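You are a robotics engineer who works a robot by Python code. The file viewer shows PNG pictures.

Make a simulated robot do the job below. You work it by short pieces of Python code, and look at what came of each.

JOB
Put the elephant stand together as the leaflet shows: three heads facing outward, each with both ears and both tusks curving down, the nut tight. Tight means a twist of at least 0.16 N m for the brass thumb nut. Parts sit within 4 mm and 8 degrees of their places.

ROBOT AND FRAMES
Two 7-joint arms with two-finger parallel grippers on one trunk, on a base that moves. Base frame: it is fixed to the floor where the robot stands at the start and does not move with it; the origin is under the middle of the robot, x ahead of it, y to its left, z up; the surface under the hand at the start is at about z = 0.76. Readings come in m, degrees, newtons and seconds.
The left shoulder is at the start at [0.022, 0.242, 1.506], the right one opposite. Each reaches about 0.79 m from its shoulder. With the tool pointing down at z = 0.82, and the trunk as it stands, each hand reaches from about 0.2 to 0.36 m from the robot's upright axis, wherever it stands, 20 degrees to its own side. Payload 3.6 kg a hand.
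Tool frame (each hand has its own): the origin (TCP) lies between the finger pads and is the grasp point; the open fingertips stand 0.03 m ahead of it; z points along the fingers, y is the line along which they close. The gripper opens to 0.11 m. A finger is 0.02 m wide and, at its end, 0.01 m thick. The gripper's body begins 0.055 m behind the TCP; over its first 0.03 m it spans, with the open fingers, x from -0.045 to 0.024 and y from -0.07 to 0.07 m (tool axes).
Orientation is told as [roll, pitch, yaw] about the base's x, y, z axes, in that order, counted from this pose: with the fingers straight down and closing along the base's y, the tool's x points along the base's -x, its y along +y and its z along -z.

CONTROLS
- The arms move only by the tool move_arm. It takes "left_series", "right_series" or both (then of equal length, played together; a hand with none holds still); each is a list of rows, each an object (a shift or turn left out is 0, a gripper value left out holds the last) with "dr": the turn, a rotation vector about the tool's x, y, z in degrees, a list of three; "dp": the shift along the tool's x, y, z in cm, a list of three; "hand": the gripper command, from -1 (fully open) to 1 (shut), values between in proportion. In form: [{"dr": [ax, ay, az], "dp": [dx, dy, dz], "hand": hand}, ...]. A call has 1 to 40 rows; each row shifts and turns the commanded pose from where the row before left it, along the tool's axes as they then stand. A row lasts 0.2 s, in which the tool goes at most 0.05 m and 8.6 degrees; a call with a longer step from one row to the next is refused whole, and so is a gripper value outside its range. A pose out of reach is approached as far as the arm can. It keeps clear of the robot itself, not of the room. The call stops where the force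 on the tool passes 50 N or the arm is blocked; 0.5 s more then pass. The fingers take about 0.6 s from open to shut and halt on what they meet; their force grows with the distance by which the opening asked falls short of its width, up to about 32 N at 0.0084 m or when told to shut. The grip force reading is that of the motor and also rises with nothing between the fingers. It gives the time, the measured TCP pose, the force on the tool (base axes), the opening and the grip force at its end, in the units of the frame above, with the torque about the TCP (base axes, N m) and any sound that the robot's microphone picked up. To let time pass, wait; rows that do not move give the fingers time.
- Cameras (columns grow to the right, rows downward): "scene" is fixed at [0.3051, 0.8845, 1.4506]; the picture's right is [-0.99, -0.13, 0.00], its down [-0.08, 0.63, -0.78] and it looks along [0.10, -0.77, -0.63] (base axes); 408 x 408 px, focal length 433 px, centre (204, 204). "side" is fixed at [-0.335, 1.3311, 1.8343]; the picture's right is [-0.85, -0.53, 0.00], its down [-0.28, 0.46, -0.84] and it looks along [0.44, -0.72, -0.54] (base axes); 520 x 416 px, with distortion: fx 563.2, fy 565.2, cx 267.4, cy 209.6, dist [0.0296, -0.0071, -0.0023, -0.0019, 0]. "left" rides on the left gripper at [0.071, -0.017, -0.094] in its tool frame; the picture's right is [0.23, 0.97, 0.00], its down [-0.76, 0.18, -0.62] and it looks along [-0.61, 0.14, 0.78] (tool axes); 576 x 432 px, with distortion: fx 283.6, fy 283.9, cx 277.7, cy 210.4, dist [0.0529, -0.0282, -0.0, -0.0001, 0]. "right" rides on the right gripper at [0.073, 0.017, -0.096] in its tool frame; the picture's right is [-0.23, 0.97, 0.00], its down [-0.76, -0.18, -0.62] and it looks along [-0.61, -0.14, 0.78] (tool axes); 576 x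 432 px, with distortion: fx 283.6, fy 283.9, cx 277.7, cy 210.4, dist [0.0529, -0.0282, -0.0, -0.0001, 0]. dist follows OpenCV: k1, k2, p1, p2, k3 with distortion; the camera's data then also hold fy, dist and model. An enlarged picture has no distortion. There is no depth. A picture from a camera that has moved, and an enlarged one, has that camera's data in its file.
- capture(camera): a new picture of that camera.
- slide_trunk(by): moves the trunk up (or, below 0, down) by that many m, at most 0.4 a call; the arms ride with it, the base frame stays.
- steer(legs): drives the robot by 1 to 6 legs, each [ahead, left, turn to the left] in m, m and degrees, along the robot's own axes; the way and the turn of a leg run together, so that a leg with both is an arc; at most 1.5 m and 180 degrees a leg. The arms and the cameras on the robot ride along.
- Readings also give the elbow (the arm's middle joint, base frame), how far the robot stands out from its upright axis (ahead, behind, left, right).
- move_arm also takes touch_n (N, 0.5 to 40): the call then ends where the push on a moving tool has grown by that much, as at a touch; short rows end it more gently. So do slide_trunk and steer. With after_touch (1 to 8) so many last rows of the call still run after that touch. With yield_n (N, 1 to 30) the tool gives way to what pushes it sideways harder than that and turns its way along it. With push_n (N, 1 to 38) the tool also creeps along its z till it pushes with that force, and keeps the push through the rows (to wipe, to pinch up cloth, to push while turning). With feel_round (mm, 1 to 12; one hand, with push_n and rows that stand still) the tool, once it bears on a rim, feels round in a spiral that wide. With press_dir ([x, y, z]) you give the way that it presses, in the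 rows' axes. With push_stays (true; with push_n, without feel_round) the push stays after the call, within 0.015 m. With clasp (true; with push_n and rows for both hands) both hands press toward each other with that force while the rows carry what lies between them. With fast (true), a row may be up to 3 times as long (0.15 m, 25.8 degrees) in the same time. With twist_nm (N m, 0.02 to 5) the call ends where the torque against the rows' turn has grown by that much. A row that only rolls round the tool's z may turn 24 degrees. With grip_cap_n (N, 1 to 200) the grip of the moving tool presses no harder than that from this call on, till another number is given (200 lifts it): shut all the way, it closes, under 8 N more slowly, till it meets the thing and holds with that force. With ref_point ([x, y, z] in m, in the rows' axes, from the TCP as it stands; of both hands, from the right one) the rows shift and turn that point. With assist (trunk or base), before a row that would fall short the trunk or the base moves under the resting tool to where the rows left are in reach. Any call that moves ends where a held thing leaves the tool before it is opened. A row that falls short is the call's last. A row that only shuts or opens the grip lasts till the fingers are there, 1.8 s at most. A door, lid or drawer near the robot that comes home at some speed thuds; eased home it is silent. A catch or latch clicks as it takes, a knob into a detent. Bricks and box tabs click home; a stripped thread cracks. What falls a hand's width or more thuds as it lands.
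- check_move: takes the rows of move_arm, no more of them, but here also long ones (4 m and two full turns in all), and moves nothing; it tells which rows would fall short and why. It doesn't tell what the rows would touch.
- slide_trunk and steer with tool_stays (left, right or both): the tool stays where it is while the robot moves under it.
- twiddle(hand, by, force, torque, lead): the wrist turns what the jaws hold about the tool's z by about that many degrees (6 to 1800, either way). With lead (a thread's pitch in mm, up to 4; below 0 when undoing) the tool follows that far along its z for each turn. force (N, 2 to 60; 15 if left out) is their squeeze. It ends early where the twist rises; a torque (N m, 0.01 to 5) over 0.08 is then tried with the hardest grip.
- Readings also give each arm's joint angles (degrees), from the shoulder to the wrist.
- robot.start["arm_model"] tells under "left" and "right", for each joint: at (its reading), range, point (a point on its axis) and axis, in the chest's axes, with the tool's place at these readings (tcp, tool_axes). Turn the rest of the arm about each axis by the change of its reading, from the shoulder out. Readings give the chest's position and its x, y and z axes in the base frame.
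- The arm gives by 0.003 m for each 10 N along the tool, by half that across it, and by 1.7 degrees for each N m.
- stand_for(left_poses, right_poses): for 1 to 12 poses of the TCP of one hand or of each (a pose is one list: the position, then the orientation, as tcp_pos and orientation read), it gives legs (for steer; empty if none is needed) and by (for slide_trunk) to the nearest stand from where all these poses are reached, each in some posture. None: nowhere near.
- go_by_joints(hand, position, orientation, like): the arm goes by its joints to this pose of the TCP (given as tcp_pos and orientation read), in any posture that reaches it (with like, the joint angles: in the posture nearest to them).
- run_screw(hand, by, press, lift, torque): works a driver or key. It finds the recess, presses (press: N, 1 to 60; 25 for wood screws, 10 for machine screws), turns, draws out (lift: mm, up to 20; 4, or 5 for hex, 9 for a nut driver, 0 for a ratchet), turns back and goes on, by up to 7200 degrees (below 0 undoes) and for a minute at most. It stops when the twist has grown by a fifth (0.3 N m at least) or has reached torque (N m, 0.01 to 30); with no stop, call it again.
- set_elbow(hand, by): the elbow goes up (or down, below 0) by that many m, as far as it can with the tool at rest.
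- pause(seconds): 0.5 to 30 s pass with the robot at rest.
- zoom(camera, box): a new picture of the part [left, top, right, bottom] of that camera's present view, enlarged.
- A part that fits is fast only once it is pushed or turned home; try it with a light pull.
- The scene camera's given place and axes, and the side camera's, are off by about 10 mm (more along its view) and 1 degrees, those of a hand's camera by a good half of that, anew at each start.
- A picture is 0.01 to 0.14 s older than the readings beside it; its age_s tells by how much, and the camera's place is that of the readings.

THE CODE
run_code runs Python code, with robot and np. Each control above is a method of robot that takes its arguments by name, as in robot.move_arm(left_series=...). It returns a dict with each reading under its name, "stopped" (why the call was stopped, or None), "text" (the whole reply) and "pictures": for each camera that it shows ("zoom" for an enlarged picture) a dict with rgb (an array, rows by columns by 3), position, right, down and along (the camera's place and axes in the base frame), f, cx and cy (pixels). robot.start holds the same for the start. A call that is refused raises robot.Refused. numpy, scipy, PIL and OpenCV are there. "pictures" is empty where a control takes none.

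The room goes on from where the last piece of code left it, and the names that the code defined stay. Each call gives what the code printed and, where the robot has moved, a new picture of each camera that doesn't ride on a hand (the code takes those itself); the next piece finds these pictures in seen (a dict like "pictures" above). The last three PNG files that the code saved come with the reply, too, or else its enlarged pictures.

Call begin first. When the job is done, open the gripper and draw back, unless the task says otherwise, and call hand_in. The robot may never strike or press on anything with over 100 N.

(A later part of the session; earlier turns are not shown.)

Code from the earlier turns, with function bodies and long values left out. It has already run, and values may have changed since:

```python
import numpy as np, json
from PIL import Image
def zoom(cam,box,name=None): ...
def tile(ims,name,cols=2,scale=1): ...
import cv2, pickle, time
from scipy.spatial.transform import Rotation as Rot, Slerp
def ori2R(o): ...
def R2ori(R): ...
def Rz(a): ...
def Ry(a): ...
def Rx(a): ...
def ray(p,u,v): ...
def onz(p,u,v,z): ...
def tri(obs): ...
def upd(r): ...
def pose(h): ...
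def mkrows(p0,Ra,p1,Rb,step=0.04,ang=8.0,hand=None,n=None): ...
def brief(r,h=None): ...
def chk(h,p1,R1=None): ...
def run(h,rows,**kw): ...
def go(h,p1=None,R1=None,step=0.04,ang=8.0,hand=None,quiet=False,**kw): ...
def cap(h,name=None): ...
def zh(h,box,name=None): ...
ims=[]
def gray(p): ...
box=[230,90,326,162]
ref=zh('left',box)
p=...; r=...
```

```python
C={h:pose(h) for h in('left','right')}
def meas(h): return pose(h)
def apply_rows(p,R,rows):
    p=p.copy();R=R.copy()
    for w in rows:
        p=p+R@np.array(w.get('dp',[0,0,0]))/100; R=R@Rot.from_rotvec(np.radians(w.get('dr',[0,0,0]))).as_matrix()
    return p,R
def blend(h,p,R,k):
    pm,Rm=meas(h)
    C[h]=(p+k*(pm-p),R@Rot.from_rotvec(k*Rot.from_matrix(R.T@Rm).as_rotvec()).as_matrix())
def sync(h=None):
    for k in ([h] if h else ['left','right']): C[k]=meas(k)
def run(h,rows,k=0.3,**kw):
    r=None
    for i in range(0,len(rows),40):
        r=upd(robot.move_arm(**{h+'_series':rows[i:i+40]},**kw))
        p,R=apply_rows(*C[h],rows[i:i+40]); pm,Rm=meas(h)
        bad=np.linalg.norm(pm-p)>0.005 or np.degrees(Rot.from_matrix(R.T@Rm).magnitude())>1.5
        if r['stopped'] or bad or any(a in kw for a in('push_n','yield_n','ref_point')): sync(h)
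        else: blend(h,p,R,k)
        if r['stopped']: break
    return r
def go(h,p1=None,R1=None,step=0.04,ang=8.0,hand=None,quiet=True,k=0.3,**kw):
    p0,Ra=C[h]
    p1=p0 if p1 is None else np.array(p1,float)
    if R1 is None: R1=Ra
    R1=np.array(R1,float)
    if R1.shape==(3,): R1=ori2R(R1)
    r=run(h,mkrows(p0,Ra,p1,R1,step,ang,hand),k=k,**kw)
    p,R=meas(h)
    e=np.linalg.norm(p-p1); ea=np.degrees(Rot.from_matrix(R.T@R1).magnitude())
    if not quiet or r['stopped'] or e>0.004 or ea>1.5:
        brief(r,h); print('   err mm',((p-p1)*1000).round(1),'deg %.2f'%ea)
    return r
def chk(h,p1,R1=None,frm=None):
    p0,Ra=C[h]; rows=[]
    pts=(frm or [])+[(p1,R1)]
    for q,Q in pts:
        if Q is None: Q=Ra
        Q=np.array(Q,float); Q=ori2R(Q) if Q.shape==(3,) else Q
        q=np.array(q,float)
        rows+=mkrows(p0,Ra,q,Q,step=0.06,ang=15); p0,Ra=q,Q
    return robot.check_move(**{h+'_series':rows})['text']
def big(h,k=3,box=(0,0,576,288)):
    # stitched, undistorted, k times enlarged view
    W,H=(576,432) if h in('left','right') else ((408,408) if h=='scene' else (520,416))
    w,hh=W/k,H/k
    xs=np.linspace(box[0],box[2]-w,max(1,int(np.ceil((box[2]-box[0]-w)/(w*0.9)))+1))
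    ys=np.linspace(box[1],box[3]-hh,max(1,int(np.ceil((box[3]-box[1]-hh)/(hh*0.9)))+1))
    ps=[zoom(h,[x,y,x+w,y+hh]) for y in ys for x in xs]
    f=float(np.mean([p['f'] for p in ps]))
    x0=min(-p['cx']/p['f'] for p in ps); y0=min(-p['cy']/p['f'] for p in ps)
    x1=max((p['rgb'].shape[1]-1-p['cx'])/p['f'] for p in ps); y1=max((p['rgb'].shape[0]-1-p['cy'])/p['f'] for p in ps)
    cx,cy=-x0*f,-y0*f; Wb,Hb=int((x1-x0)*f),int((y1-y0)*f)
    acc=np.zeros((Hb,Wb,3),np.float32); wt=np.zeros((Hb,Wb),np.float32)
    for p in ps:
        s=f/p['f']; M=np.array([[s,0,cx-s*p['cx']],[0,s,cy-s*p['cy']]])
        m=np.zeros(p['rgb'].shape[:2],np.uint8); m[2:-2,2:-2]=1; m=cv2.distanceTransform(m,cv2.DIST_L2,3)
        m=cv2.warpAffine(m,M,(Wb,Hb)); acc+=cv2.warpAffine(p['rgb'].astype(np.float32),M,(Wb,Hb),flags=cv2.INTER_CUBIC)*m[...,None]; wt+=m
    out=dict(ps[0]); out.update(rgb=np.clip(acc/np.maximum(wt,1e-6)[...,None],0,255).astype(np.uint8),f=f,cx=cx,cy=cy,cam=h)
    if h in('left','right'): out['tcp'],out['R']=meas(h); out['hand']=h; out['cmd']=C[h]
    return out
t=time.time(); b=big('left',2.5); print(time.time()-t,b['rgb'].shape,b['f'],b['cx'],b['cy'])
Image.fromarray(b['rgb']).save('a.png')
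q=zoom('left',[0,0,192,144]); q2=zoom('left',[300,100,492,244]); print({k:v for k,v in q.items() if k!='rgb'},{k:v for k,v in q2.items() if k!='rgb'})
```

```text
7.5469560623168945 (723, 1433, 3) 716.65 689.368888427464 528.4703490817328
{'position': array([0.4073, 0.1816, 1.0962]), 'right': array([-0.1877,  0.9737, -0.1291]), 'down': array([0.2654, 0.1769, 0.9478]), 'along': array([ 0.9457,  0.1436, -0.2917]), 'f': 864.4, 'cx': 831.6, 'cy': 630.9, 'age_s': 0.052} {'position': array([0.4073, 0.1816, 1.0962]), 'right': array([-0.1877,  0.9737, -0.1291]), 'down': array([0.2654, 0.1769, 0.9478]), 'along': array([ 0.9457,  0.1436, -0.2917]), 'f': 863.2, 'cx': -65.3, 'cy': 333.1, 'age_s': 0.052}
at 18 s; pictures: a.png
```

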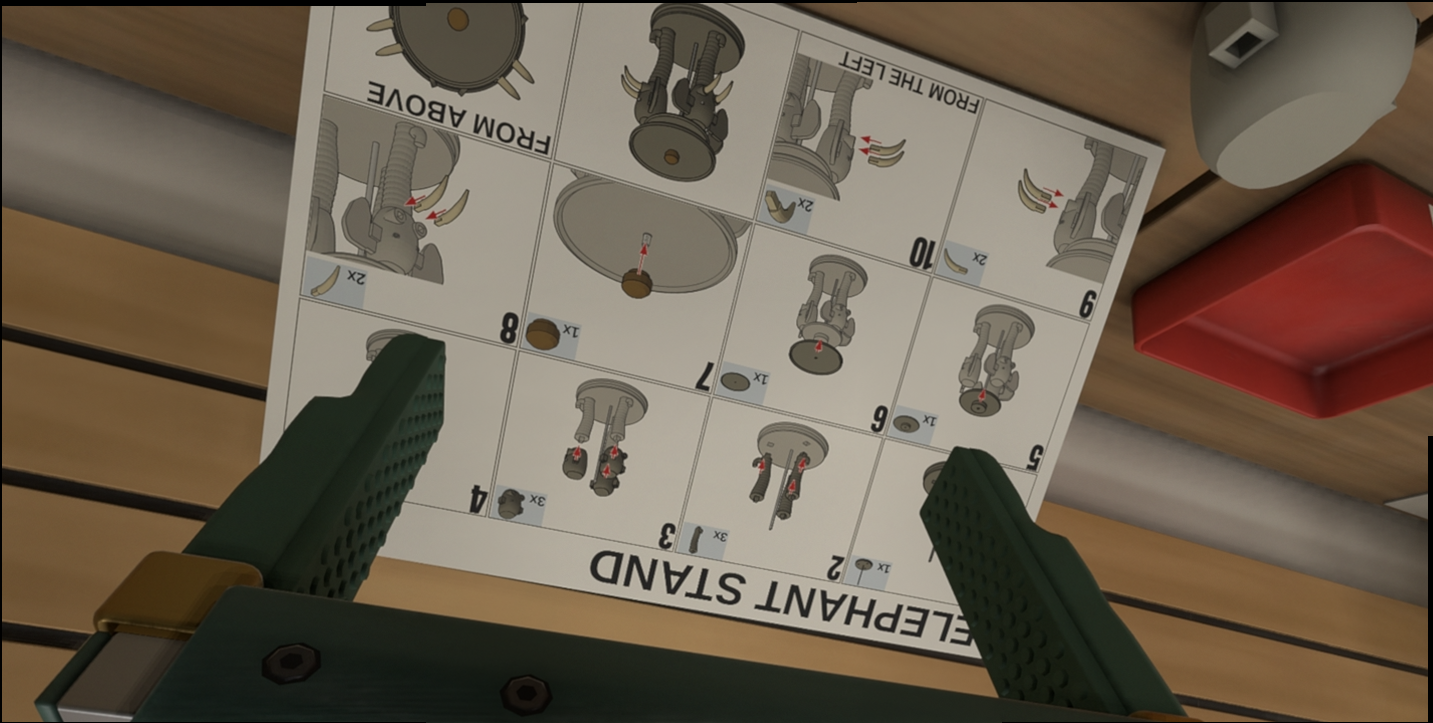

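```python
V=[b]
Lp=[([0.55,0.25,1.10],[0,-20,0]),([0.55,0.30,1.10],[0,-25,-35]),([0.52,0.36,1.10],[-20,-30,-20]),([0.55,0.18,1.12],[0,-25,35]),([0.56,0.16,1.13],[20,-15,10]),
    ([0.56,0.22,1.13],[0,0,0]),([0.52,0.28,1.10],[0,-10,60]),([0.50,0.30,1.10],[0,-10,-60]),([0.48,0.22,1.12],[0,-45,0]),([0.45,0.30,1.10],[0,0,0]),([0.48,0.12,1.13],[0,0,0]),([0.48,0.12,1.13],[0,0,-45])]
pts=[]
for p_,o_ in Lp:
    print(p_,o_,chk('left',p_,o_))
```

```text
[0.55, 0.25, 1.1] [0, -20, 0] every row is in reach
[0.55, 0.3, 1.1] [0, -25, -35] every row is in reach
[0.52, 0.36, 1.1] [-20, -30, -20] every row is in reach
[0.55, 0.18, 1.12] [0, -25, 35] every row is in reach
[0.56, 0.16, 1.13] [20, -15, 10] every row is in reach
[0.56, 0.22, 1.13] [0, 0, 0] every row is in reach
[0.52, 0.28, 1.1] [0, -10, 60] every row is in reach
[0.5, 0.3, 1.1] [0, -10, -60] every row is in reach
[0.48, 0.22, 1.12] [0, -45, 0] every row is in reach
[0.45, 0.3, 1.1] [0, 0, 0] every row is in reach
[0.48, 0.12, 1.13] [0, 0, 0] every row is in reach
[0.48, 0.12, 1.13] [0, 0, -45] every row is in reach
at 18 s; pictures: scene, side
```

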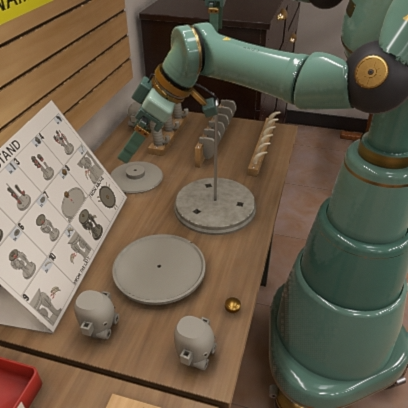

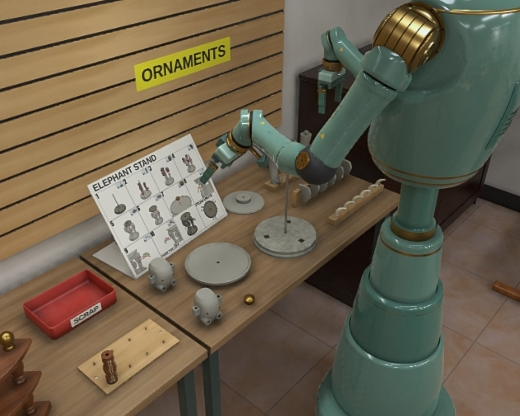

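```python
def settle(t=0.5):
    r=upd(robot.pause(seconds=t)); return r
for p_,o_ in Lp:
    r=go('left',p_,o_); 
    if r['stopped']: break
    settle(); V.append(big('left',2.5))
    print(((meas('left')[0]-C['left'][0])*1000).round(1),r['left_joint angles'],r['left_elbow'],r['chest position'])
tile([cv2.resize(v['rgb'],(560,282),interpolation=cv2.INTER_AREA) for v in V[1:]],'a.png',cols=3)
```

```text
[ 0.5 -1.3  0.7] [33.4, 19.4, -28.1, 73.9, 51.7, -93.1, 47.4] [0.2053, 0.3317, 1.2698] [0.0024, -0.001, 1.5071]
[0.3 0.3 0.1] [33.8, 29.1, -26.4, 68.4, 72.0, -81.7, -3.1] [0.2, 0.3823, 1.2892] [0.0025, -0.0009, 1.5071]
[0.9 1.1 0.1] [29.5, 34.8, -16.0, 61.6, 94.2, -83.8, -11.8] [0.1752, 0.4114, 1.2922] [0.0024, -0.0009, 1.5071]
[ 0.5 -1.   0. ] [35.5, 4.3, -29.2, 71.3, 32.5, -107.6, 94.1] [0.2237, 0.251, 1.2647] [0.0026, -0.0003, 1.5052]
[ 0.5 -1.   0.1] [47.0, -2.5, -34.0, 52.1, 36.4, -116.4, 77.3] [0.2658, 0.2106, 1.3105] [0.0016, 0.0003, 1.5068]
[-0.1 -0.4 -0.7] [49.1, 7.1, -22.2, 49.7, 60.2, -116.3, 50.7] [0.2735, 0.2681, 1.3232] [0.0018, 0.0007, 1.5066]
[-0.4 -0.4 -0.2] [33.8, 9.2, -12.6, 68.3, 45.1, -118.2, 107.1] [0.2149, 0.2878, 1.2646] [0.0016, 0.0007, 1.5071]
[-0.3  0.1 -0.3] [33.2, 27.7, -25.2, 73.0, 77.4, -107.4, -12.8] [0.1965, 0.3744, 1.2848] [0.0016, 0.0005, 1.5071]
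[-0.2 -1.2  0.5] [4.7, 12.9, -15.3, 105.6, 20.7, -74.9, 41.4] [0.0735, 0.3022, 1.2006] [0.0003, -0.0005, 1.5062]
[-0.2  0.3 -1.4] [22.7, 8.2, 1.4, 84.5, 59.4, -136.7, 49.4] [0.1671, 0.2877, 1.2316] [0.0029, 0.0003, 1.5069]
[ 0.6  0.3 -0.6] [31.4, -9.6, -10.3, 76.0, 50.1, -139.0, 66.1] [0.2041, 0.186, 1.2587] [0.0027, 0.0002, 1.5052]
[0.1 0.2 0.1] [33.2, -3.0, -19.5, 76.1, 61.0, -138.2, 28.0] [0.2164, 0.2165, 1.2597] [0.0031, -0.0002, 1.5052]
at 44 s; pictures: scene, side, a.png
```

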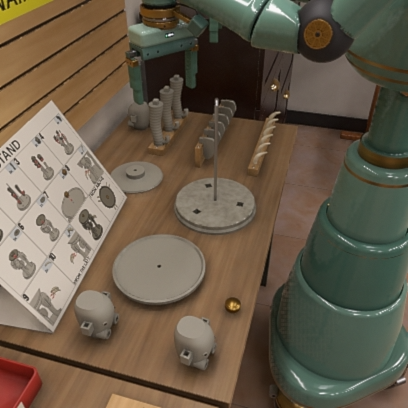

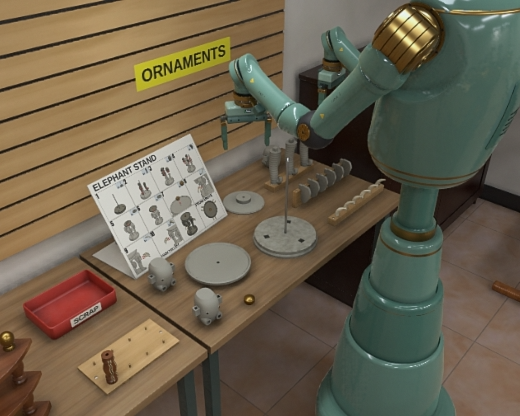

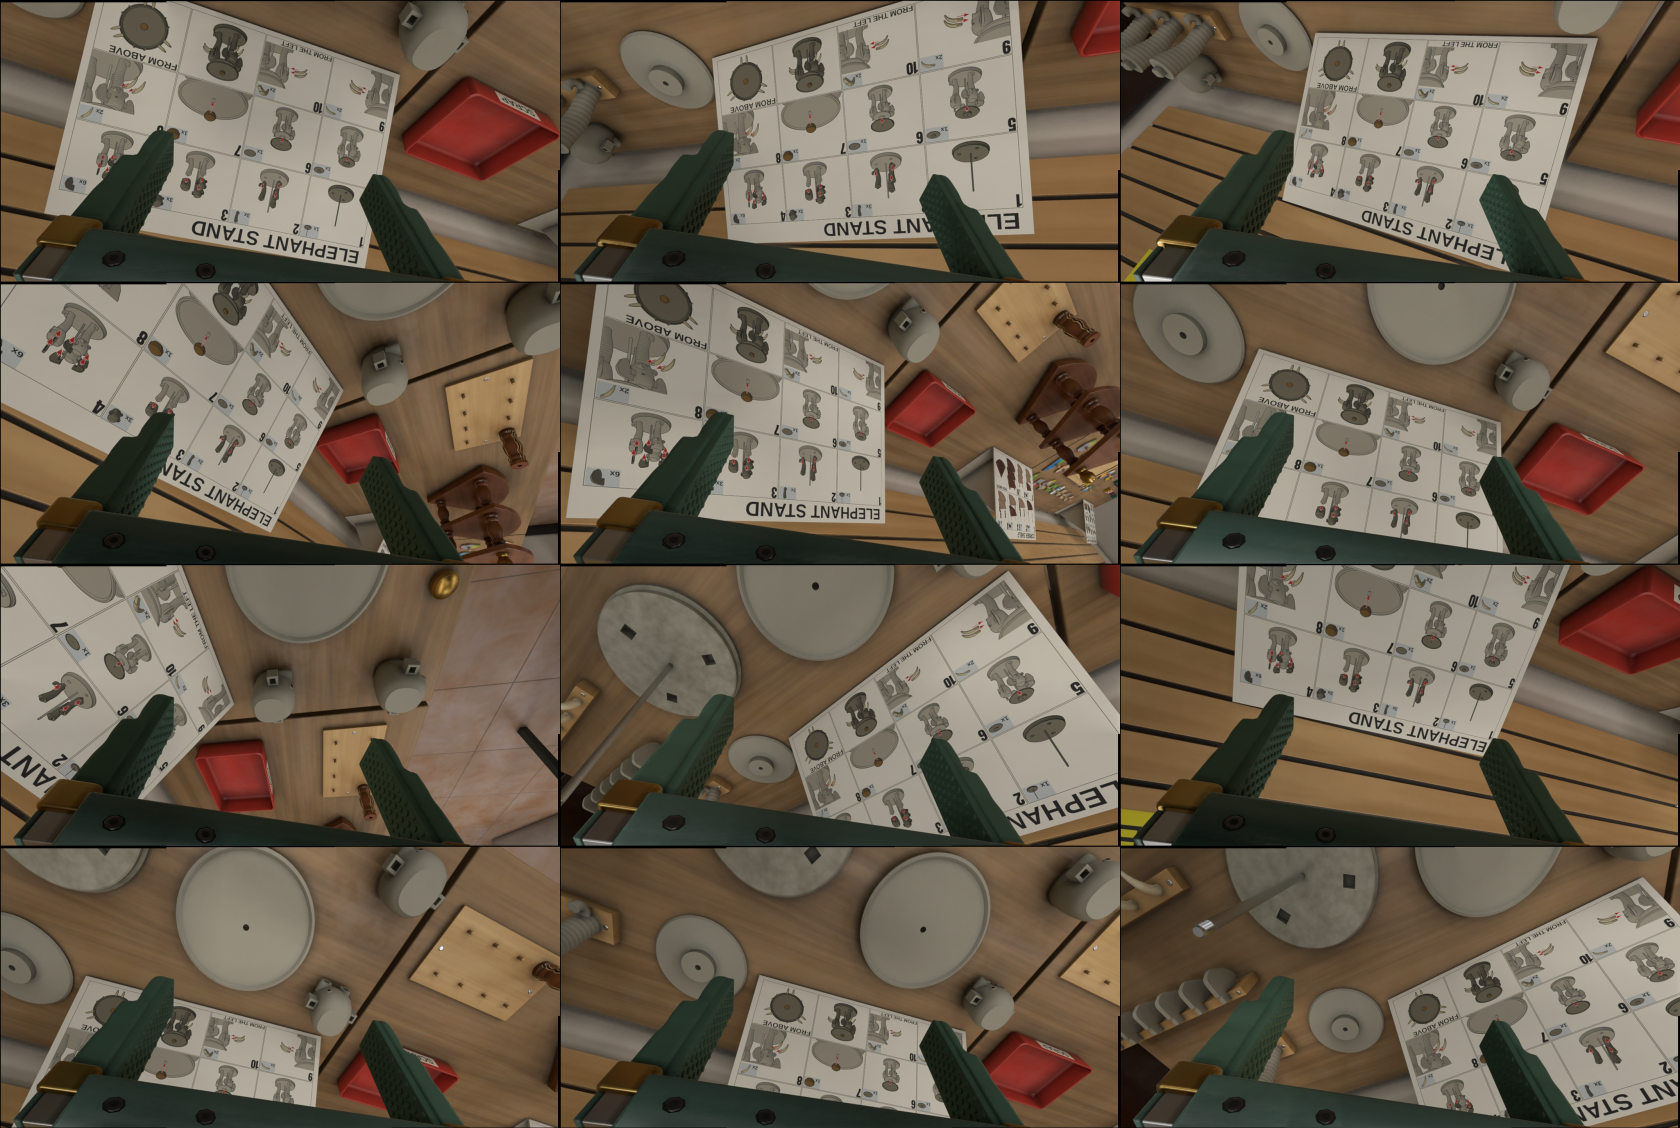

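```python
for p_,o_ in [([0.42,0.08,1.12],[0,8,0]),([0.38,0.14,1.12],[0,5,-45]),([0.42,0.20,1.10],[0,5,-85]),([0.40,0.36,1.05],[0,0,0])]:
    print(chk('left',p_,o_))
    r=go('left',p_,o_); 
    if r['stopped']: break
    settle(); V.append(big('left',2.5))
go('left',[0.38,0.46,1.12],[0,0,0])
Rp=[([0.44,-0.22,1.12],[0,0,0]),([0.44,-0.10,1.13],[0,0,30]),([0.48,-0.02,1.14],[0,-10,40]),([0.52,0.05,1.14],[10,-25,20]),([0.52,0.10,1.14],[0,-35,10]),([0.54,0.12,1.14],[0,-10,-15]),([0.52,0.10,1.14],[0,-15,70]),
    ([0.54,0.0,1.12],[25,-20,20]),([0.45,0.05,1.14],[0,0,0]),([0.42,-0.05,1.14],[0,0,70]),([0.40,-0.10,1.12],[0,10,0]),([0.50,-0.18,1.12],[0,0,-45]),([0.40,-0.22,1.08],[0,10,0]),([0.54,-0.30,1.10],[0,0,0])]
for p_,o_ in Rp:
    print(p_,o_,chk('right',p_,o_))
tile([cv2.resize(v['rgb'],(716,361),interpolation=cv2.INTER_AREA) for v in V[13:]],'a.png',cols=2)
```

```text
every row is in reach
every row is in reach
every row is in reach
every row is in reach
[0.44, -0.22, 1.12] [0, 0, 0] every row is in reach
[0.44, -0.1, 1.13] [0, 0, 30] every row is in reach
[0.48, -0.02, 1.14] [0, -10, 40] every row is in reach
[0.52, 0.05, 1.14] [10, -25, 20] every row is in reach
[0.52, 0.1, 1.14] [0, -35, 10] right hand would fall short: row 6, 7 (row 6: the arm would meet the robot's body; short by 0.056 m and 5.0 degrees; another posture of the arm reaches the last pose; with assist the robot looks for a place from which the rows are in reach)
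[0.54, 0.12, 1.14] [0, -10, -15] right hand would fall short: row 6, 7, 8 (row 6: the arm would meet the robot's body; short by 0.05 m and 2.0 degrees; the last pose is in reach with the trunk moved by -0.2 m; with assist the robot looks for a place from which the rows are in reach)
[0.52, 0.1, 1.14] [0, -15, 70] right hand would fall short: row 7 (row 7: the arm would meet the robot's body; short by 0.019 m and 3.0 degrees; another posture of the arm reaches the last pose; with assist the robot looks for a place from which the rows are in reach)
[0.54, 0.0, 1.12] [25, -20, 20] right hand would fall short: row 6 (row 6: the arm would meet the robot's body; short by 0.014 m and 2.0 degrees; another posture of the arm reaches the last pose; with assist the robot looks for a place from which the rows are in reach)
[0.45, 0.05, 1.14] [0, 0, 0] right hand would fall short: row 6 (row 6: the arm would meet the robot's body; short by 0.019 m and 0.0 degrees; another posture of the arm reaches the last pose; with assist the robot looks for a place from which the rows are in reach)
[0.42, -0.05, 1.14] [0, 0, 70] every row is in reach
[0.4, -0.1, 1.12] [0, 10, 0] every row is in reach
[0.5, -0.18, 1.12] [0, 0, -45] right hand would fall short: row 4 (row 4: the arm would meet the robot's body; short by 0.009 m and 3.0 degrees; another posture of the arm reaches the last pose; with assist the robot looks for a place from which the rows are in reach)
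[0.4, -0.22, 1.08] [0, 10, 0] every row is in reach
[0.54, -0.3, 1.1] [0, 0, 0] every row is in reach
at 56 s; pictures: scene, side, a.png
```

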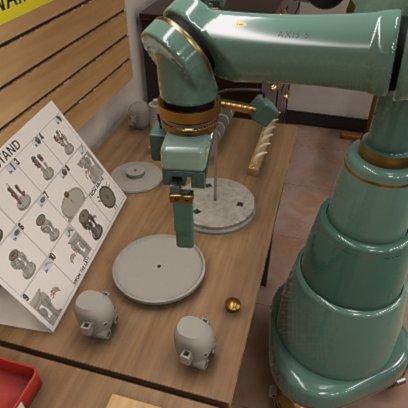

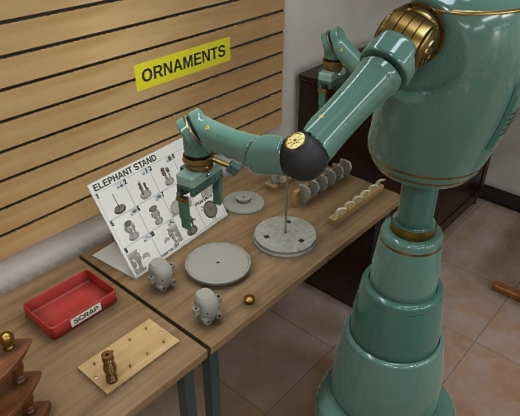

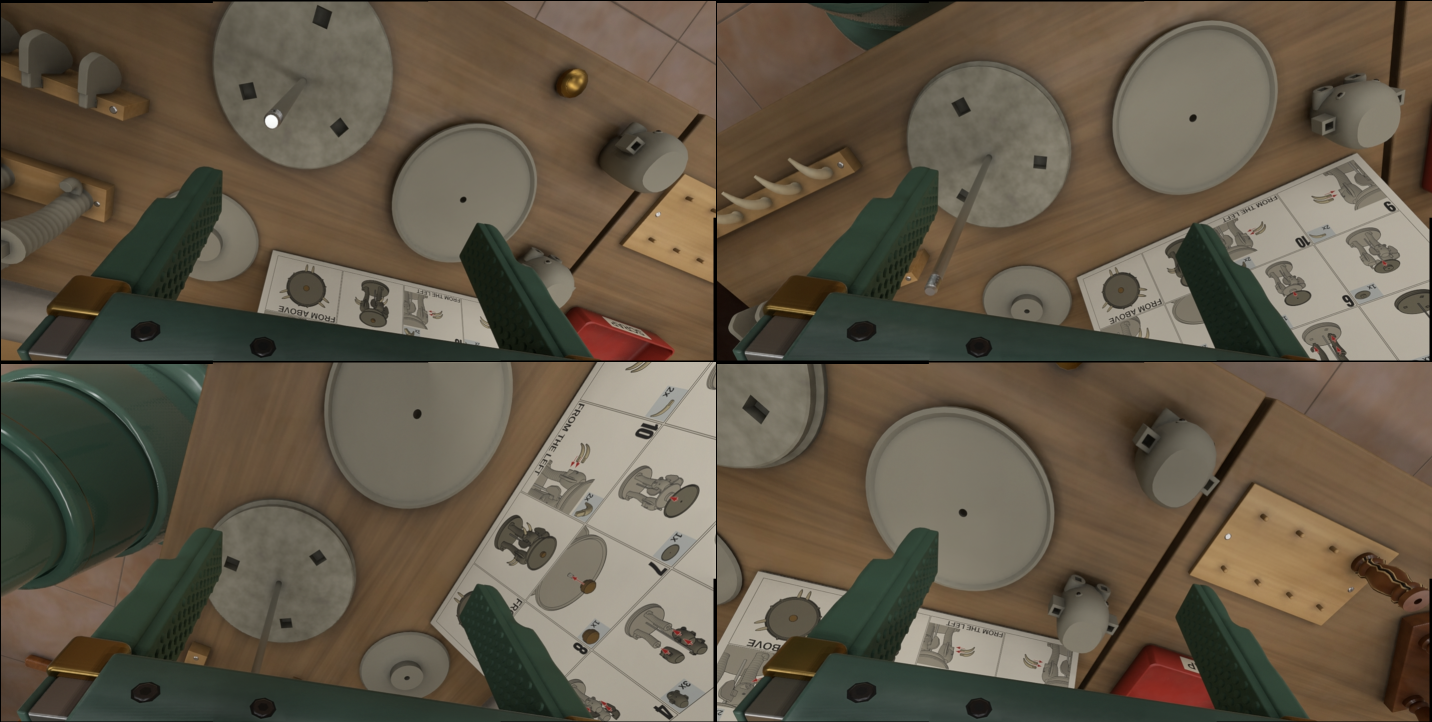

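```python
Rp=[([0.44,-0.22,1.12],[0,0,0]),([0.44,-0.10,1.13],[0,0,30]),([0.48,-0.02,1.14],[0,-10,40]),([0.52,0.05,1.14],[10,-25,20]),([0.55,0.06,1.14],[0,-30,45]),([0.56,0.05,1.14],[0,-10,10]),([0.54,0.04,1.14],[0,-15,75]),
    ([0.56,-0.02,1.12],[25,-20,30]),([0.50,0.02,1.14],[0,5,20]),([0.42,-0.05,1.14],[0,0,75]),([0.42,-0.02,1.14],[0,8,40]),([0.40,-0.10,1.12],[0,10,0]),([0.52,-0.22,1.12],[0,0,-35]),([0.40,-0.22,1.08],[0,10,0]),([0.36,-0.28,1.05],[0,5,0]),([0.54,-0.30,1.10],[0,0,0])]
n0=len(V)
for p_,o_ in Rp:
    t=chk('right',p_,o_)
    if not t.startswith('every'): print('skip',p_,o_,t[:120]); continue
    r=go('right',p_,o_); 
    if r['stopped']: break
    settle(); V.append(big('right',2.5))
    print(((meas('right')[0]-C['right'][0])*1000).round(1),r['right_joint angles'],r['right_elbow'])
tile([cv2.resize(v['rgb'],(560,282),interpolation=cv2.INTER_AREA) for v in V[n0:]],'a.png',cols=3)
```

```text
[ 0.5 -0.3 -1.8] [22.0, -9.7, 6.3, 90.8, 110.0, 145.0, 115.4] [0.1623, -0.1916, 1.2285]
[ 0.8 -0.   1. ] [24.7, -10.4, -14.5, 85.9, 117.1, 146.8, 106.9] [0.1782, -0.1774, 1.2382]
[-1.5 -0.3  0.1] [30.9, -12.8, -22.0, 76.6, 140.1, 124.2, 122.8] [0.1997, -0.1596, 1.2585]
skip [0.52, 0.05, 1.14] [10, -25, 20] right hand would fall short: row 2 (row 2: the arm would meet the robot's body; short by 0.009 m and 3.0 degrees; anothe
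skip [0.55, 0.06, 1.14] [0, -30, 45] right hand would fall short: row 2 (row 2: the arm would meet the robot's body; short by 0.015 m and 3.0 degrees; anothe
skip [0.56, 0.05, 1.14] [0, -10, 10] right hand would fall short: row 3 (row 3: joint 2, 7 at its end (1 is at the shoulder); short by 0.01 m and 3.0 degrees
[-0.5 -0.  -0.5] [50.6, -20.2, -14.1, 38.7, 159.7, 98.9, 98.6] [0.2593, -0.1275, 1.3421]
[ 1.1  0.1 -0.3] [49.7, -17.7, 15.2, 37.4, 159.2, 96.1, 117.7] [0.2652, -0.1525, 1.3325]
[0.9 0.3 0.8] [51.2, -23.6, -15.1, 37.3, 137.7, 119.1, 147.4] [0.2584, -0.1096, 1.3494]
[-0.1  0.4 -0.3] [33.1, 2.2, -40.9, 86.9, 147.6, 142.7, 92.8] [0.2092, -0.2319, 1.256]
[ 0.8 -0.8  0.3] [36.9, -6.9, -39.4, 74.4, 134.4, 152.8, 117.7] [0.2201, -0.1838, 1.2743]
[-0.  -0.3 -1.1] [27.2, 1.1, -28.2, 86.3, 125.2, 164.3, 137.6] [0.1871, -0.2338, 1.2381]
[ 1.1 -0.2  0.5] [37.8, -5.6, 5.0, 65.6, 126.0, 129.4, 166.1] [0.2332, -0.2166, 1.278]
[ 0.2 -1.6  0.6] [19.1, 5.8, -10.2, 87.4, 126.7, 152.9, 126.4] [0.1503, -0.2713, 1.2218]
[-1.2 -1.3 -1.2] [7.2, 5.5, 1.8, 96.1, 132.6, 138.1, 126.5] [0.087, -0.2726, 1.1994]
[-0.1  1.4  0.3] [43.1, 2.4, 8.7, 52.0, 136.8, 116.7, 132.3] [0.2548, -0.2601, 1.2969]
at 83 s; pictures: scene, side, a.png
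```

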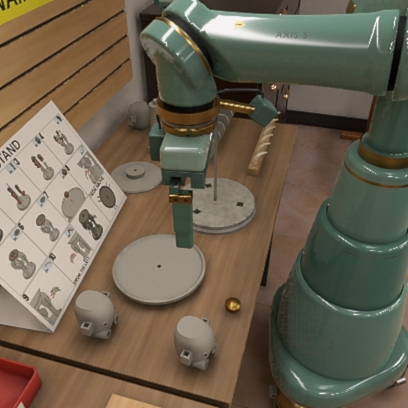

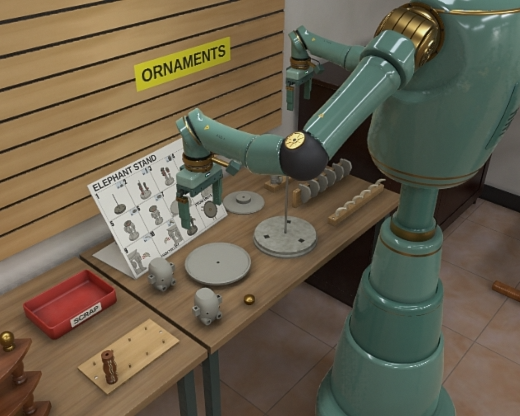

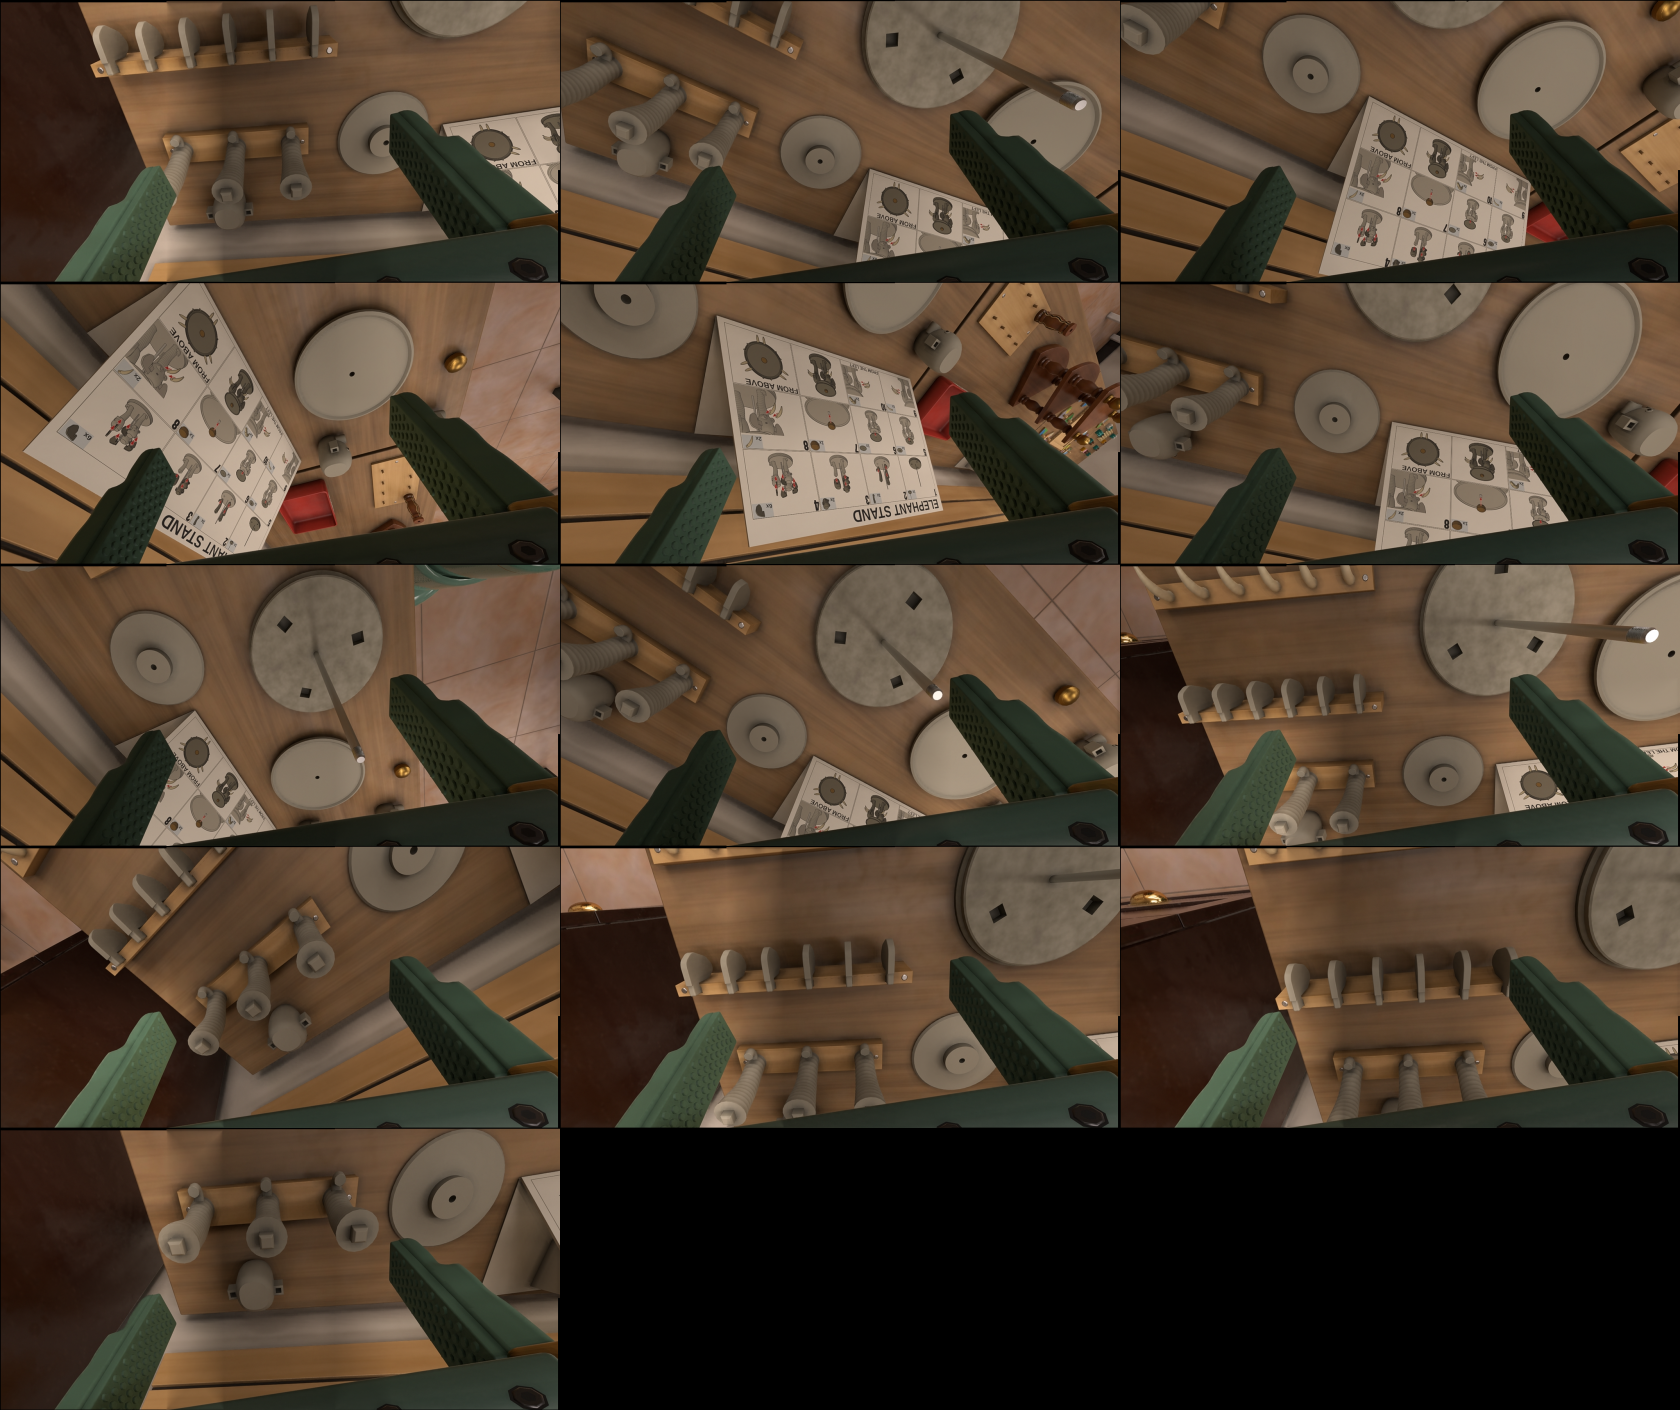

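```python
V.append(big('scene',4,(0,60,310,400))); V.append(big('side',5,(60,120,400,400)))
pickle.dump(V,open('V.pkl','wb'))
sift=cv2.SIFT_create(nfeatures=5000,contrastThreshold=0.015)
def gmask(v):
    H,W=v['rgb'].shape[:2]
    m=np.full((H,W),255,np.uint8)
    hsv=cv2.cvtColor(cv2.GaussianBlur(v['rgb'],(5,5),0),cv2.COLOR_RGB2HSV)
    g=((hsv[...,0]>35)&(hsv[...,0]<100)&(hsv[...,1]>40))|(v['rgb'].sum(2)==0)
    g=cv2.dilate(cv2.morphologyEx(g.astype(np.uint8),cv2.MORPH_OPEN,np.ones((3,3))),np.ones((21,21)))
    m[g>0]=0
    if 'hand' in v: m[int(v['cy']+0.03*v['f']):]=0
    return m
for v in V:
    g=cv2.cvtColor(v['rgb'],cv2.COLOR_RGB2GRAY)
    kp,de=sift.detectAndCompute(g,gmask(v))
    v['kp']=np.array([k.pt for k in kp]); de=np.sqrt(de/de.sum(1,keepdims=True)); v['de']=de.astype(np.float32)
print([len(v['kp']) for v in V])
def rays(v,uv):
    x=(uv[:,0]-v['cx'])/v['f']; y=(uv[:,1]-v['cy'])/v['f']
    d=np.outer(x,v['right'])+np.outer(y,v['down'])+v['along']; return d/np.linalg.norm(d,axis=1,keepdims=True)
bf=cv2.BFMatcher(); M={}
for i in range(len(V)):
    for j in range(i+1,len(V)):
        a,b=V[i],V[j]
        mm=bf.knnMatch(a['de'],b['de'],k=2)
        g=np.array([(m.queryIdx,m.trainIdx) for m,n in mm if m.distance<0.72*n.distance])
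        if len(g)<12: continue
        da,db=rays(a,a['kp'][g[:,0]]),rays(b,b['kp'][g[:,1]])
        t=b['position']-a['position']; n=np.cross(t,da); n/=np.linalg.norm(n,axis=1,keepdims=True)
        e=np.abs((n*db).sum(1)); g=g[e<0.07]
        if len(g)<12: continue
        na=(a['kp'][g[:,0]]-[a['cx'],a['cy']])/a['f']; nb=(b['kp'][g[:,1]]-[b['cx'],b['cy']])/b['f']
        E,inl=cv2.findEssentialMat(na,nb,np.eye(3),cv2.RANSAC,0.999,1.0/716)
        if E is None: continue
        g=g[inl.ravel()>0]
        if len(g)>=12: M[i,j]=g
cnt=np.zeros(len(V),int)
for (i,j),g in M.items(): cnt[i]+=len(g);cnt[j]+=len(g)
print(cnt)
Image.fromarray(V[-2]['rgb']).save('a.png')
```

```text
[2006, 2129, 2206, 2422, 1958, 2600, 1272, 1246, 1536, 1666, 913, 1101, 1679, 613, 912, 1073, 639, 685, 718, 1062, 1334, 1999, 835, 579, 691, 710, 589, 528, 527, 426, 2967, 2287]
[6138 7325 5765 5658 4253 5534 4482 2620 3942 3931 2509 3428 5090  329
 2518 3592  835  886  693 2821 2914 2617 2263  674  284  443   60  160
   44   14 2779 2497]
at 83 s; pictures: a.png
```

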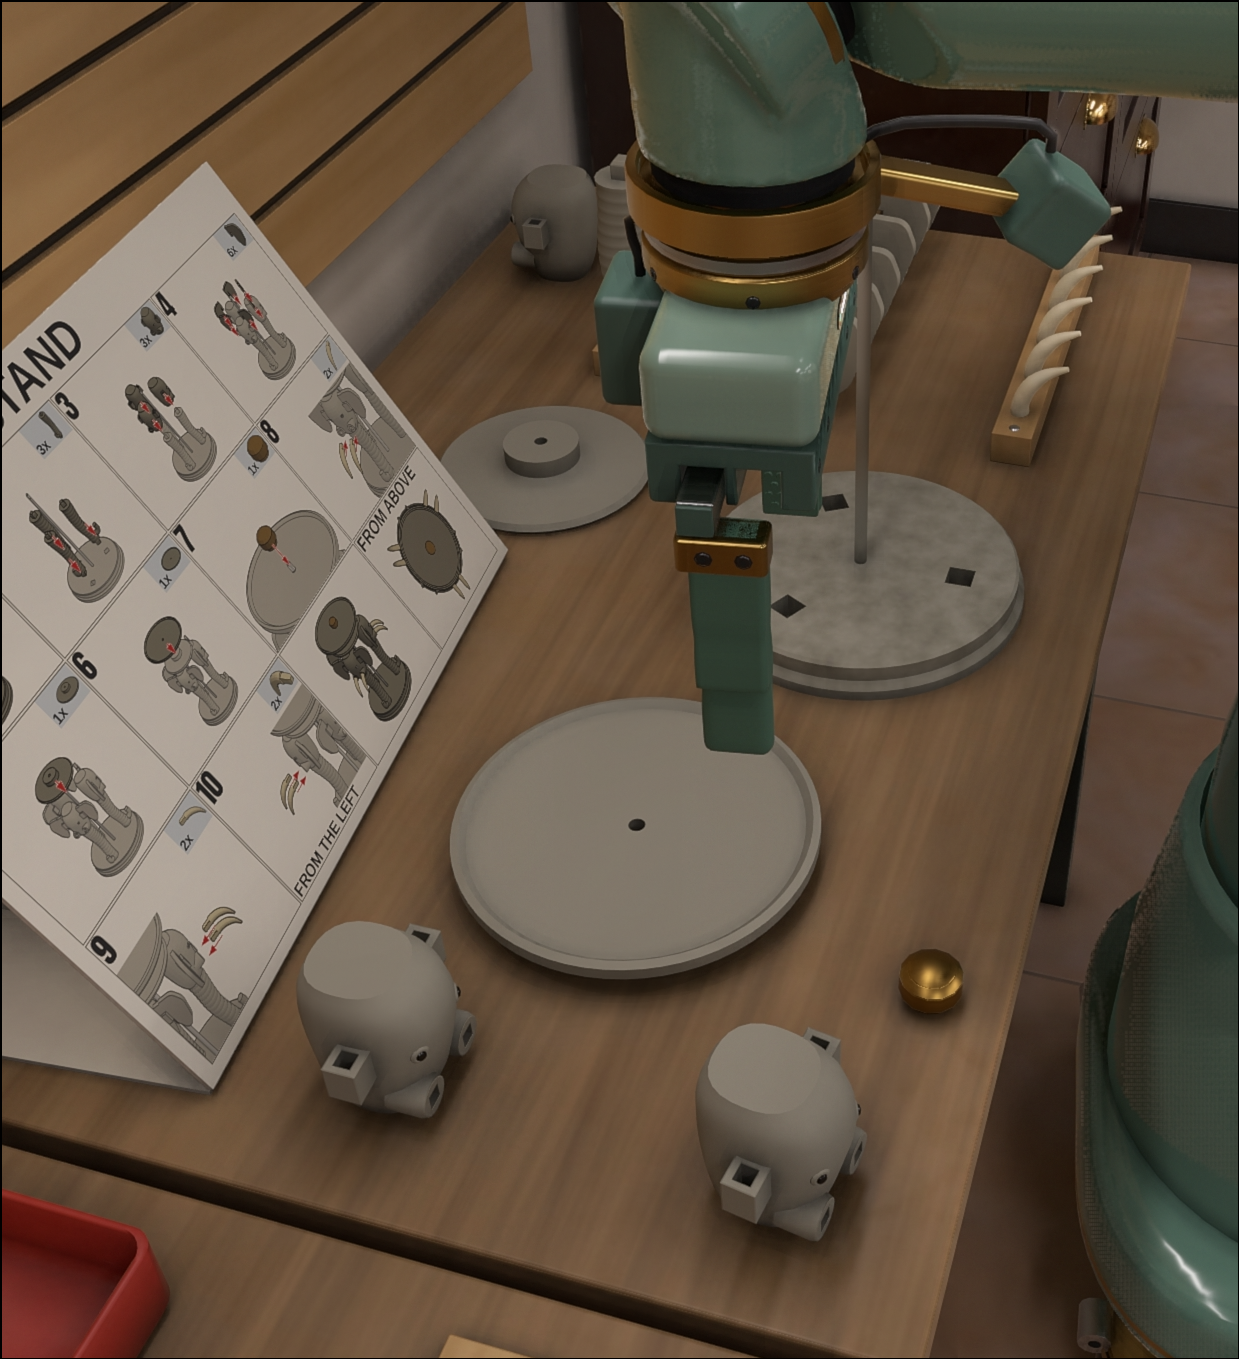

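```python
from scipy.optimize import least_squares
from scipy.sparse import lil_matrix
import scipy.sparse as sp
par={}
def find(a):
    while par.setdefault(a,a)!=a:
        par[a]=par[par[a]]; a=par[a]
    return a
for (i,j),g in M.items():
    for a,b in g: par[find((i,a))]=find((j,b))
from collections import defaultdict
T=defaultdict(list)
for k in list(par): T[find(k)].append(k)
tracks=[]
for t in T.values():
    vs=[a for a,_ in t]
    if len(set(vs))==len(vs) and len(vs)>=3: tracks.append([(a,*V[a]['kp'][b]) for a,b in t])
print(len(tracks))
def camR(p):
    Rm=np.array([p['right'],p['down'],p['along']],float).T
    u,_,vt=np.linalg.svd(Rm); return u@vt
cams=['left','right','scene','side']
def trin(obs,Ps,Rs):
    A=np.zeros((3,3));b=np.zeros(3)
    for i,u,v in obs:
        d=Rs[i]@np.array([(u-V[i]['cx'])/V[i]['f'],(v-V[i]['cy'])/V[i]['f'],1]); d/=np.linalg.norm(d)
        Mx=np.eye(3)-np.outer(d,d);A+=Mx;b+=Mx@Ps[i]
    return np.linalg.solve(A,b)
def BA(tracks,x0=None,iters=25,wts=None):
    nV=len(V); ci=np.array([cams.index(v['cam']) for v in V])
    P0=np.array([v['position'] for v in V]); Rc0=np.array([camR(v) for v in V])
    f=np.array([v['f'] for v in V]); cc=np.array([[v['cx'],v['cy']] for v in V])
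    x=np.zeros(24+6*nV) if x0 is None else x0.copy()
    def poses(x):
        d=x[:24].reshape(4,6)[ci]; e=x[24:].reshape(nV,6)
        return P0+np.einsum('nij,nj->ni',Rc0,d[:,:3])+e[:,:3], Rot.from_rotvec(e[:,3:]).as_matrix()@Rc0@Rot.from_rotvec(d[:,3:]).as_matrix()
    Ps,Rs=poses(x); X=np.array([trin(t,Ps,Rs) for t in tracks])
    vi=np.array([o[0] for t in tracks for o in t]); pi=np.array([k for k,t in enumerate(tracks) for o in t]); uv=np.array([o[1:] for t in tracks for o in t])
    ow=np.ones(len(vi)) if wts is None else np.array(wts)[pi]
    def res(x,X):
        Ps,Rs=poses(x); q=np.einsum('nji,nj->ni',Rs[vi],X[pi]-Ps[vi]); return q[:,:2]/q[:,2:]*f[vi,None]+cc[vi]-uv
    sig=np.concatenate([np.tile([.012]*3+[.02]*3,4)]+[[.0009]*3+[.002]*3 if c<2 else [1e-6]*6 for c in ci])
    for it in range(iters):
        r=res(x,X); n=np.linalg.norm(r,axis=1); c=max(1.0,20*0.6**it)
        w=ow/np.sqrt(1+(n/c)**2)/0.7
        rows=[];cols=[];vals=[]; N=len(vi); ar=np.arange(N)
        for k in range(6):
            for blk in (0,1):
                xx=x.copy()
                if blk==0: xx[k:24:6]+=1e-6; col=ci[vi]*6+k
                else: xx[24+k::6]+=1e-6; col=24+vi*6+k
                J=(res(xx,X)-r)/1e-6*w[:,None]
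                for a in range(2): rows.append(2*ar+a);cols.append(col);vals.append(J[:,a])
        for k in range(3):
            XX=X.copy();XX[:,k]+=1e-6; J=(res(x,XX)-r)/1e-6*w[:,None]
            for a in range(2): rows.append(2*ar+a);cols.append(len(x)+pi*3+k);vals.append(J[:,a])
        J=sp.csr_matrix((np.concatenate(vals),(np.concatenate(rows),np.concatenate(cols))),shape=(2*N,len(x)+X.size))
        H=(J.T@J).tocsr(); g=J.T@(r*w[:,None]).ravel(); nx=len(x)
        A=H[:nx,:nx].toarray()+np.diag(1/sig**2); ga=g[:nx]+x/sig**2; B=H[:nx,nx:]; D=H[nx:,nx:]
        Db=np.zeros((len(X),3,3))
        Dc=D.tocoo(); Db[Dc.row//3,Dc.row%3,Dc.col%3]=Dc.data
        Di=sp.block_diag(list(np.linalg.inv(Db+np.eye(3)*10))).tocsr()
        Sx=A-(B@Di@B.T).toarray(); dx=-np.linalg.solve(Sx,ga-B@(Di@g[nx:])); dX=-Di@(g[nx:]+B.T@dx)
        x+=dx; X+=dX.reshape(-1,3)
    r=res(x,X); n=np.linalg.norm(r,axis=1)
    return x,X,n,pi,vi,np.sqrt(np.diag(np.linalg.inv(Sx))),poses(x)
Ps=np.array([v['position'] for v in V]); Rs=np.array([camR(v) for v in V])
tr2=[]
for t in tracks:
    X=trin(t,Ps,Rs)
    if 0.2<X[0]<0.9 and -0.5<X[1]<0.9 and 0.7<X[2]<1.1: tr2.append(t)
x,X,n,pi,vi,sd_,PR=BA(tr2)
print(len(tr2),np.median(n),(n>3).mean())
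good=[t for k,t in enumerate(tr2) if n[pi==k].max()<3]
x,X,n,pi,vi,sd_,PR=BA(good,x,iters=12)
print(len(good),np.median(n))
def showcal(x,sd_):
    for k,c in enumerate(cams): print(c,(x[6*k:6*k+3]*1000).round(2),np.degrees(x[6*k+3:6*k+6]).round(3),' sd',(sd_[6*k:6*k+3]*1000).round(2),np.degrees(sd_[6*k+3:6*k+6]).round(3))
    e=x[24:].reshape(-1,6)
    for i in range(len(V)): print(i,V[i]['cam'],(vi==i).sum(),(e[i,:3]*1000).round(1),np.degrees(e[i,3:]).round(2), ((V[i]['cmd'][0]-V[i]['tcp'])*1000).round(1) if 'cmd' in V[i] else '')
showcal(x,sd_)
```

```text
2175
2148 0.23886164137953372 0.022998637711355078
1991 0.22513357417908061
left [ -4.41   0.89 -15.75] [0.235 0.418 0.472]  sd [0.41 0.62 0.58] [0.046 0.058 0.052]
right [0.17 2.39 7.11] [-0.403 -0.414  0.321]  sd [0.54 0.71 0.71] [0.061 0.064 0.06 ]
scene [ -6.7   -0.49 -10.56] [0.581 0.143 0.315]  sd [1.01 1.02 1.3 ] [0.048 0.061 0.055]
side [-2.95 -0.17  8.04] [-0.333  0.28  -0.576]  sd [2.14 1.92 2.39] [0.058 0.072 0.056]
0 left 893 [ 0.   0.4 -0. ] [0.05 0.04 0.05] [0. 0. 0.]
1 left 961 [-0.3  0.7 -0.3] [-0.04 -0.06 -0.02] [-0.5  1.3 -0.7]
2 left 860 [-1.   0.2 -0.4] [-0.1  0.   0.1] [-0.3 -0.3 -0.1]
3 left 851 [-0.1  0.1  1.6] [-0.04 -0.04  0.01] [-0.9 -1.1 -0.1]
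4 left 706 [-1.1 -0.5 -0.4] [-0.03 -0.01 -0.08] [-0.5  1.  -0. ]
5 left 815 [0.8 0.8 0.3] [ 0.02 -0.05 -0.04] [-0.5  1.  -0.1]
6 left 474 [-0.3  0.7  0.4] [-0.08  0.02  0.06] [0.1 0.4 0.7]
7 left 381 [0.5 0.1 0.6] [-0.01 -0.03 -0.03] [0.4 0.4 0.2]
8 left 491 [-0.  -0.2  0.4] [-0.05 -0.01  0.02] [ 0.3 -0.1  0.3]
9 left 684 [ 1.4 -0.6 -0.5] [0.   0.05 0.08] [ 0.2  1.2 -0.5]
10 left 229 [ 0.8  0.5 -1.1] [-0.01  0.04 -0.05] [ 0.2 -0.3  1.4]
11 left 338 [-0.1  0.2 -0.2] [ 0.   -0.01 -0.03] [-0.6 -0.3  0.6]
12 left 624 [-0.9 -0.2 -0.7] [ 0.02  0.02 -0.13] [-0.1 -0.2 -0.1]
13 left 45 [-0.4 -0.5  0.4] [ 0.08 -0.    0.05] [0.5 0.3 0.3]
14 left 252 [-0.4  0.3  0.8] [ 0.05  0.07 -0.02] [ 0.8 -1.   0.4]
15 left 407 [ 0.5 -0.6 -0.6] [-0.01 -0.01  0.11] [-0.3  0.1 -1.1]
16 left 65 [ 0.1 -0.5  0.4] [ 0.1   0.04 -0.08] [-0.7 -1.  -0.2]
17 right 72 [0.2 0.1 1.3] [-0.01 -0.01 -0.  ] [-0.5  0.3  1.8]
18 right 55 [ 0.1 -0.  -0. ] [-0.03  0.01  0.01] [-0.8  0.  -1. ]
19 right 262 [-1.2  0.3  0. ] [-0.02  0.08 -0.02] [ 1.5  0.3 -0.1]
20 right 415 [ 0.3 -0.7 -0.5] [-0.03 -0.05  0.02] [0.5 0.  0.5]
21 right 442 [-1.3 -0.5  0.3] [0.02 0.03 0.06] [-1.1 -0.1  0.3]
22 right 187 [ 1.1  0.1 -1.4] [-0.04  0.03  0.06] [-0.9 -0.3 -0.8]
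23 right 63 [ 0.3  0.6 -0. ] [ 0.04 -0.05  0.03] [ 0.1 -0.4  0.3]
24 right 45 [ 0.3 -0.6  0.2] [-0.01 -0.02  0.01] [-0.8  0.8 -0.3]
25 right 45 [ 0.2 -0.1  0.5] [-0.03 -0.09 -0.05] [0.  0.3 1.1]
26 right 14 [ 0.4 -0.2 -0.3] [ 0.01 -0.08 -0.07] [-1.1  0.2 -0.5]
27 right 22 [-0.2  0.1 -0.1] [ 0.05  0.07 -0.03] [-0.2  1.6 -0.6]
28 right 7 [-0.   0.2 -0.2] [ 0.01 -0.01  0.05] [1.2 1.3 1.2]
29 right 2 [ 0.4 -0.3 -0.3] [-0.02 -0.03 -0.06] [ 0.1 -1.4 -0.3]
30 scene 456 [0. 0. 0.] [-0. -0. -0.] 
31 side 312 [ 0. -0. -0.] [-0.  0.  0.]
at 83 s; pictures: none, as the robot has not moved
```

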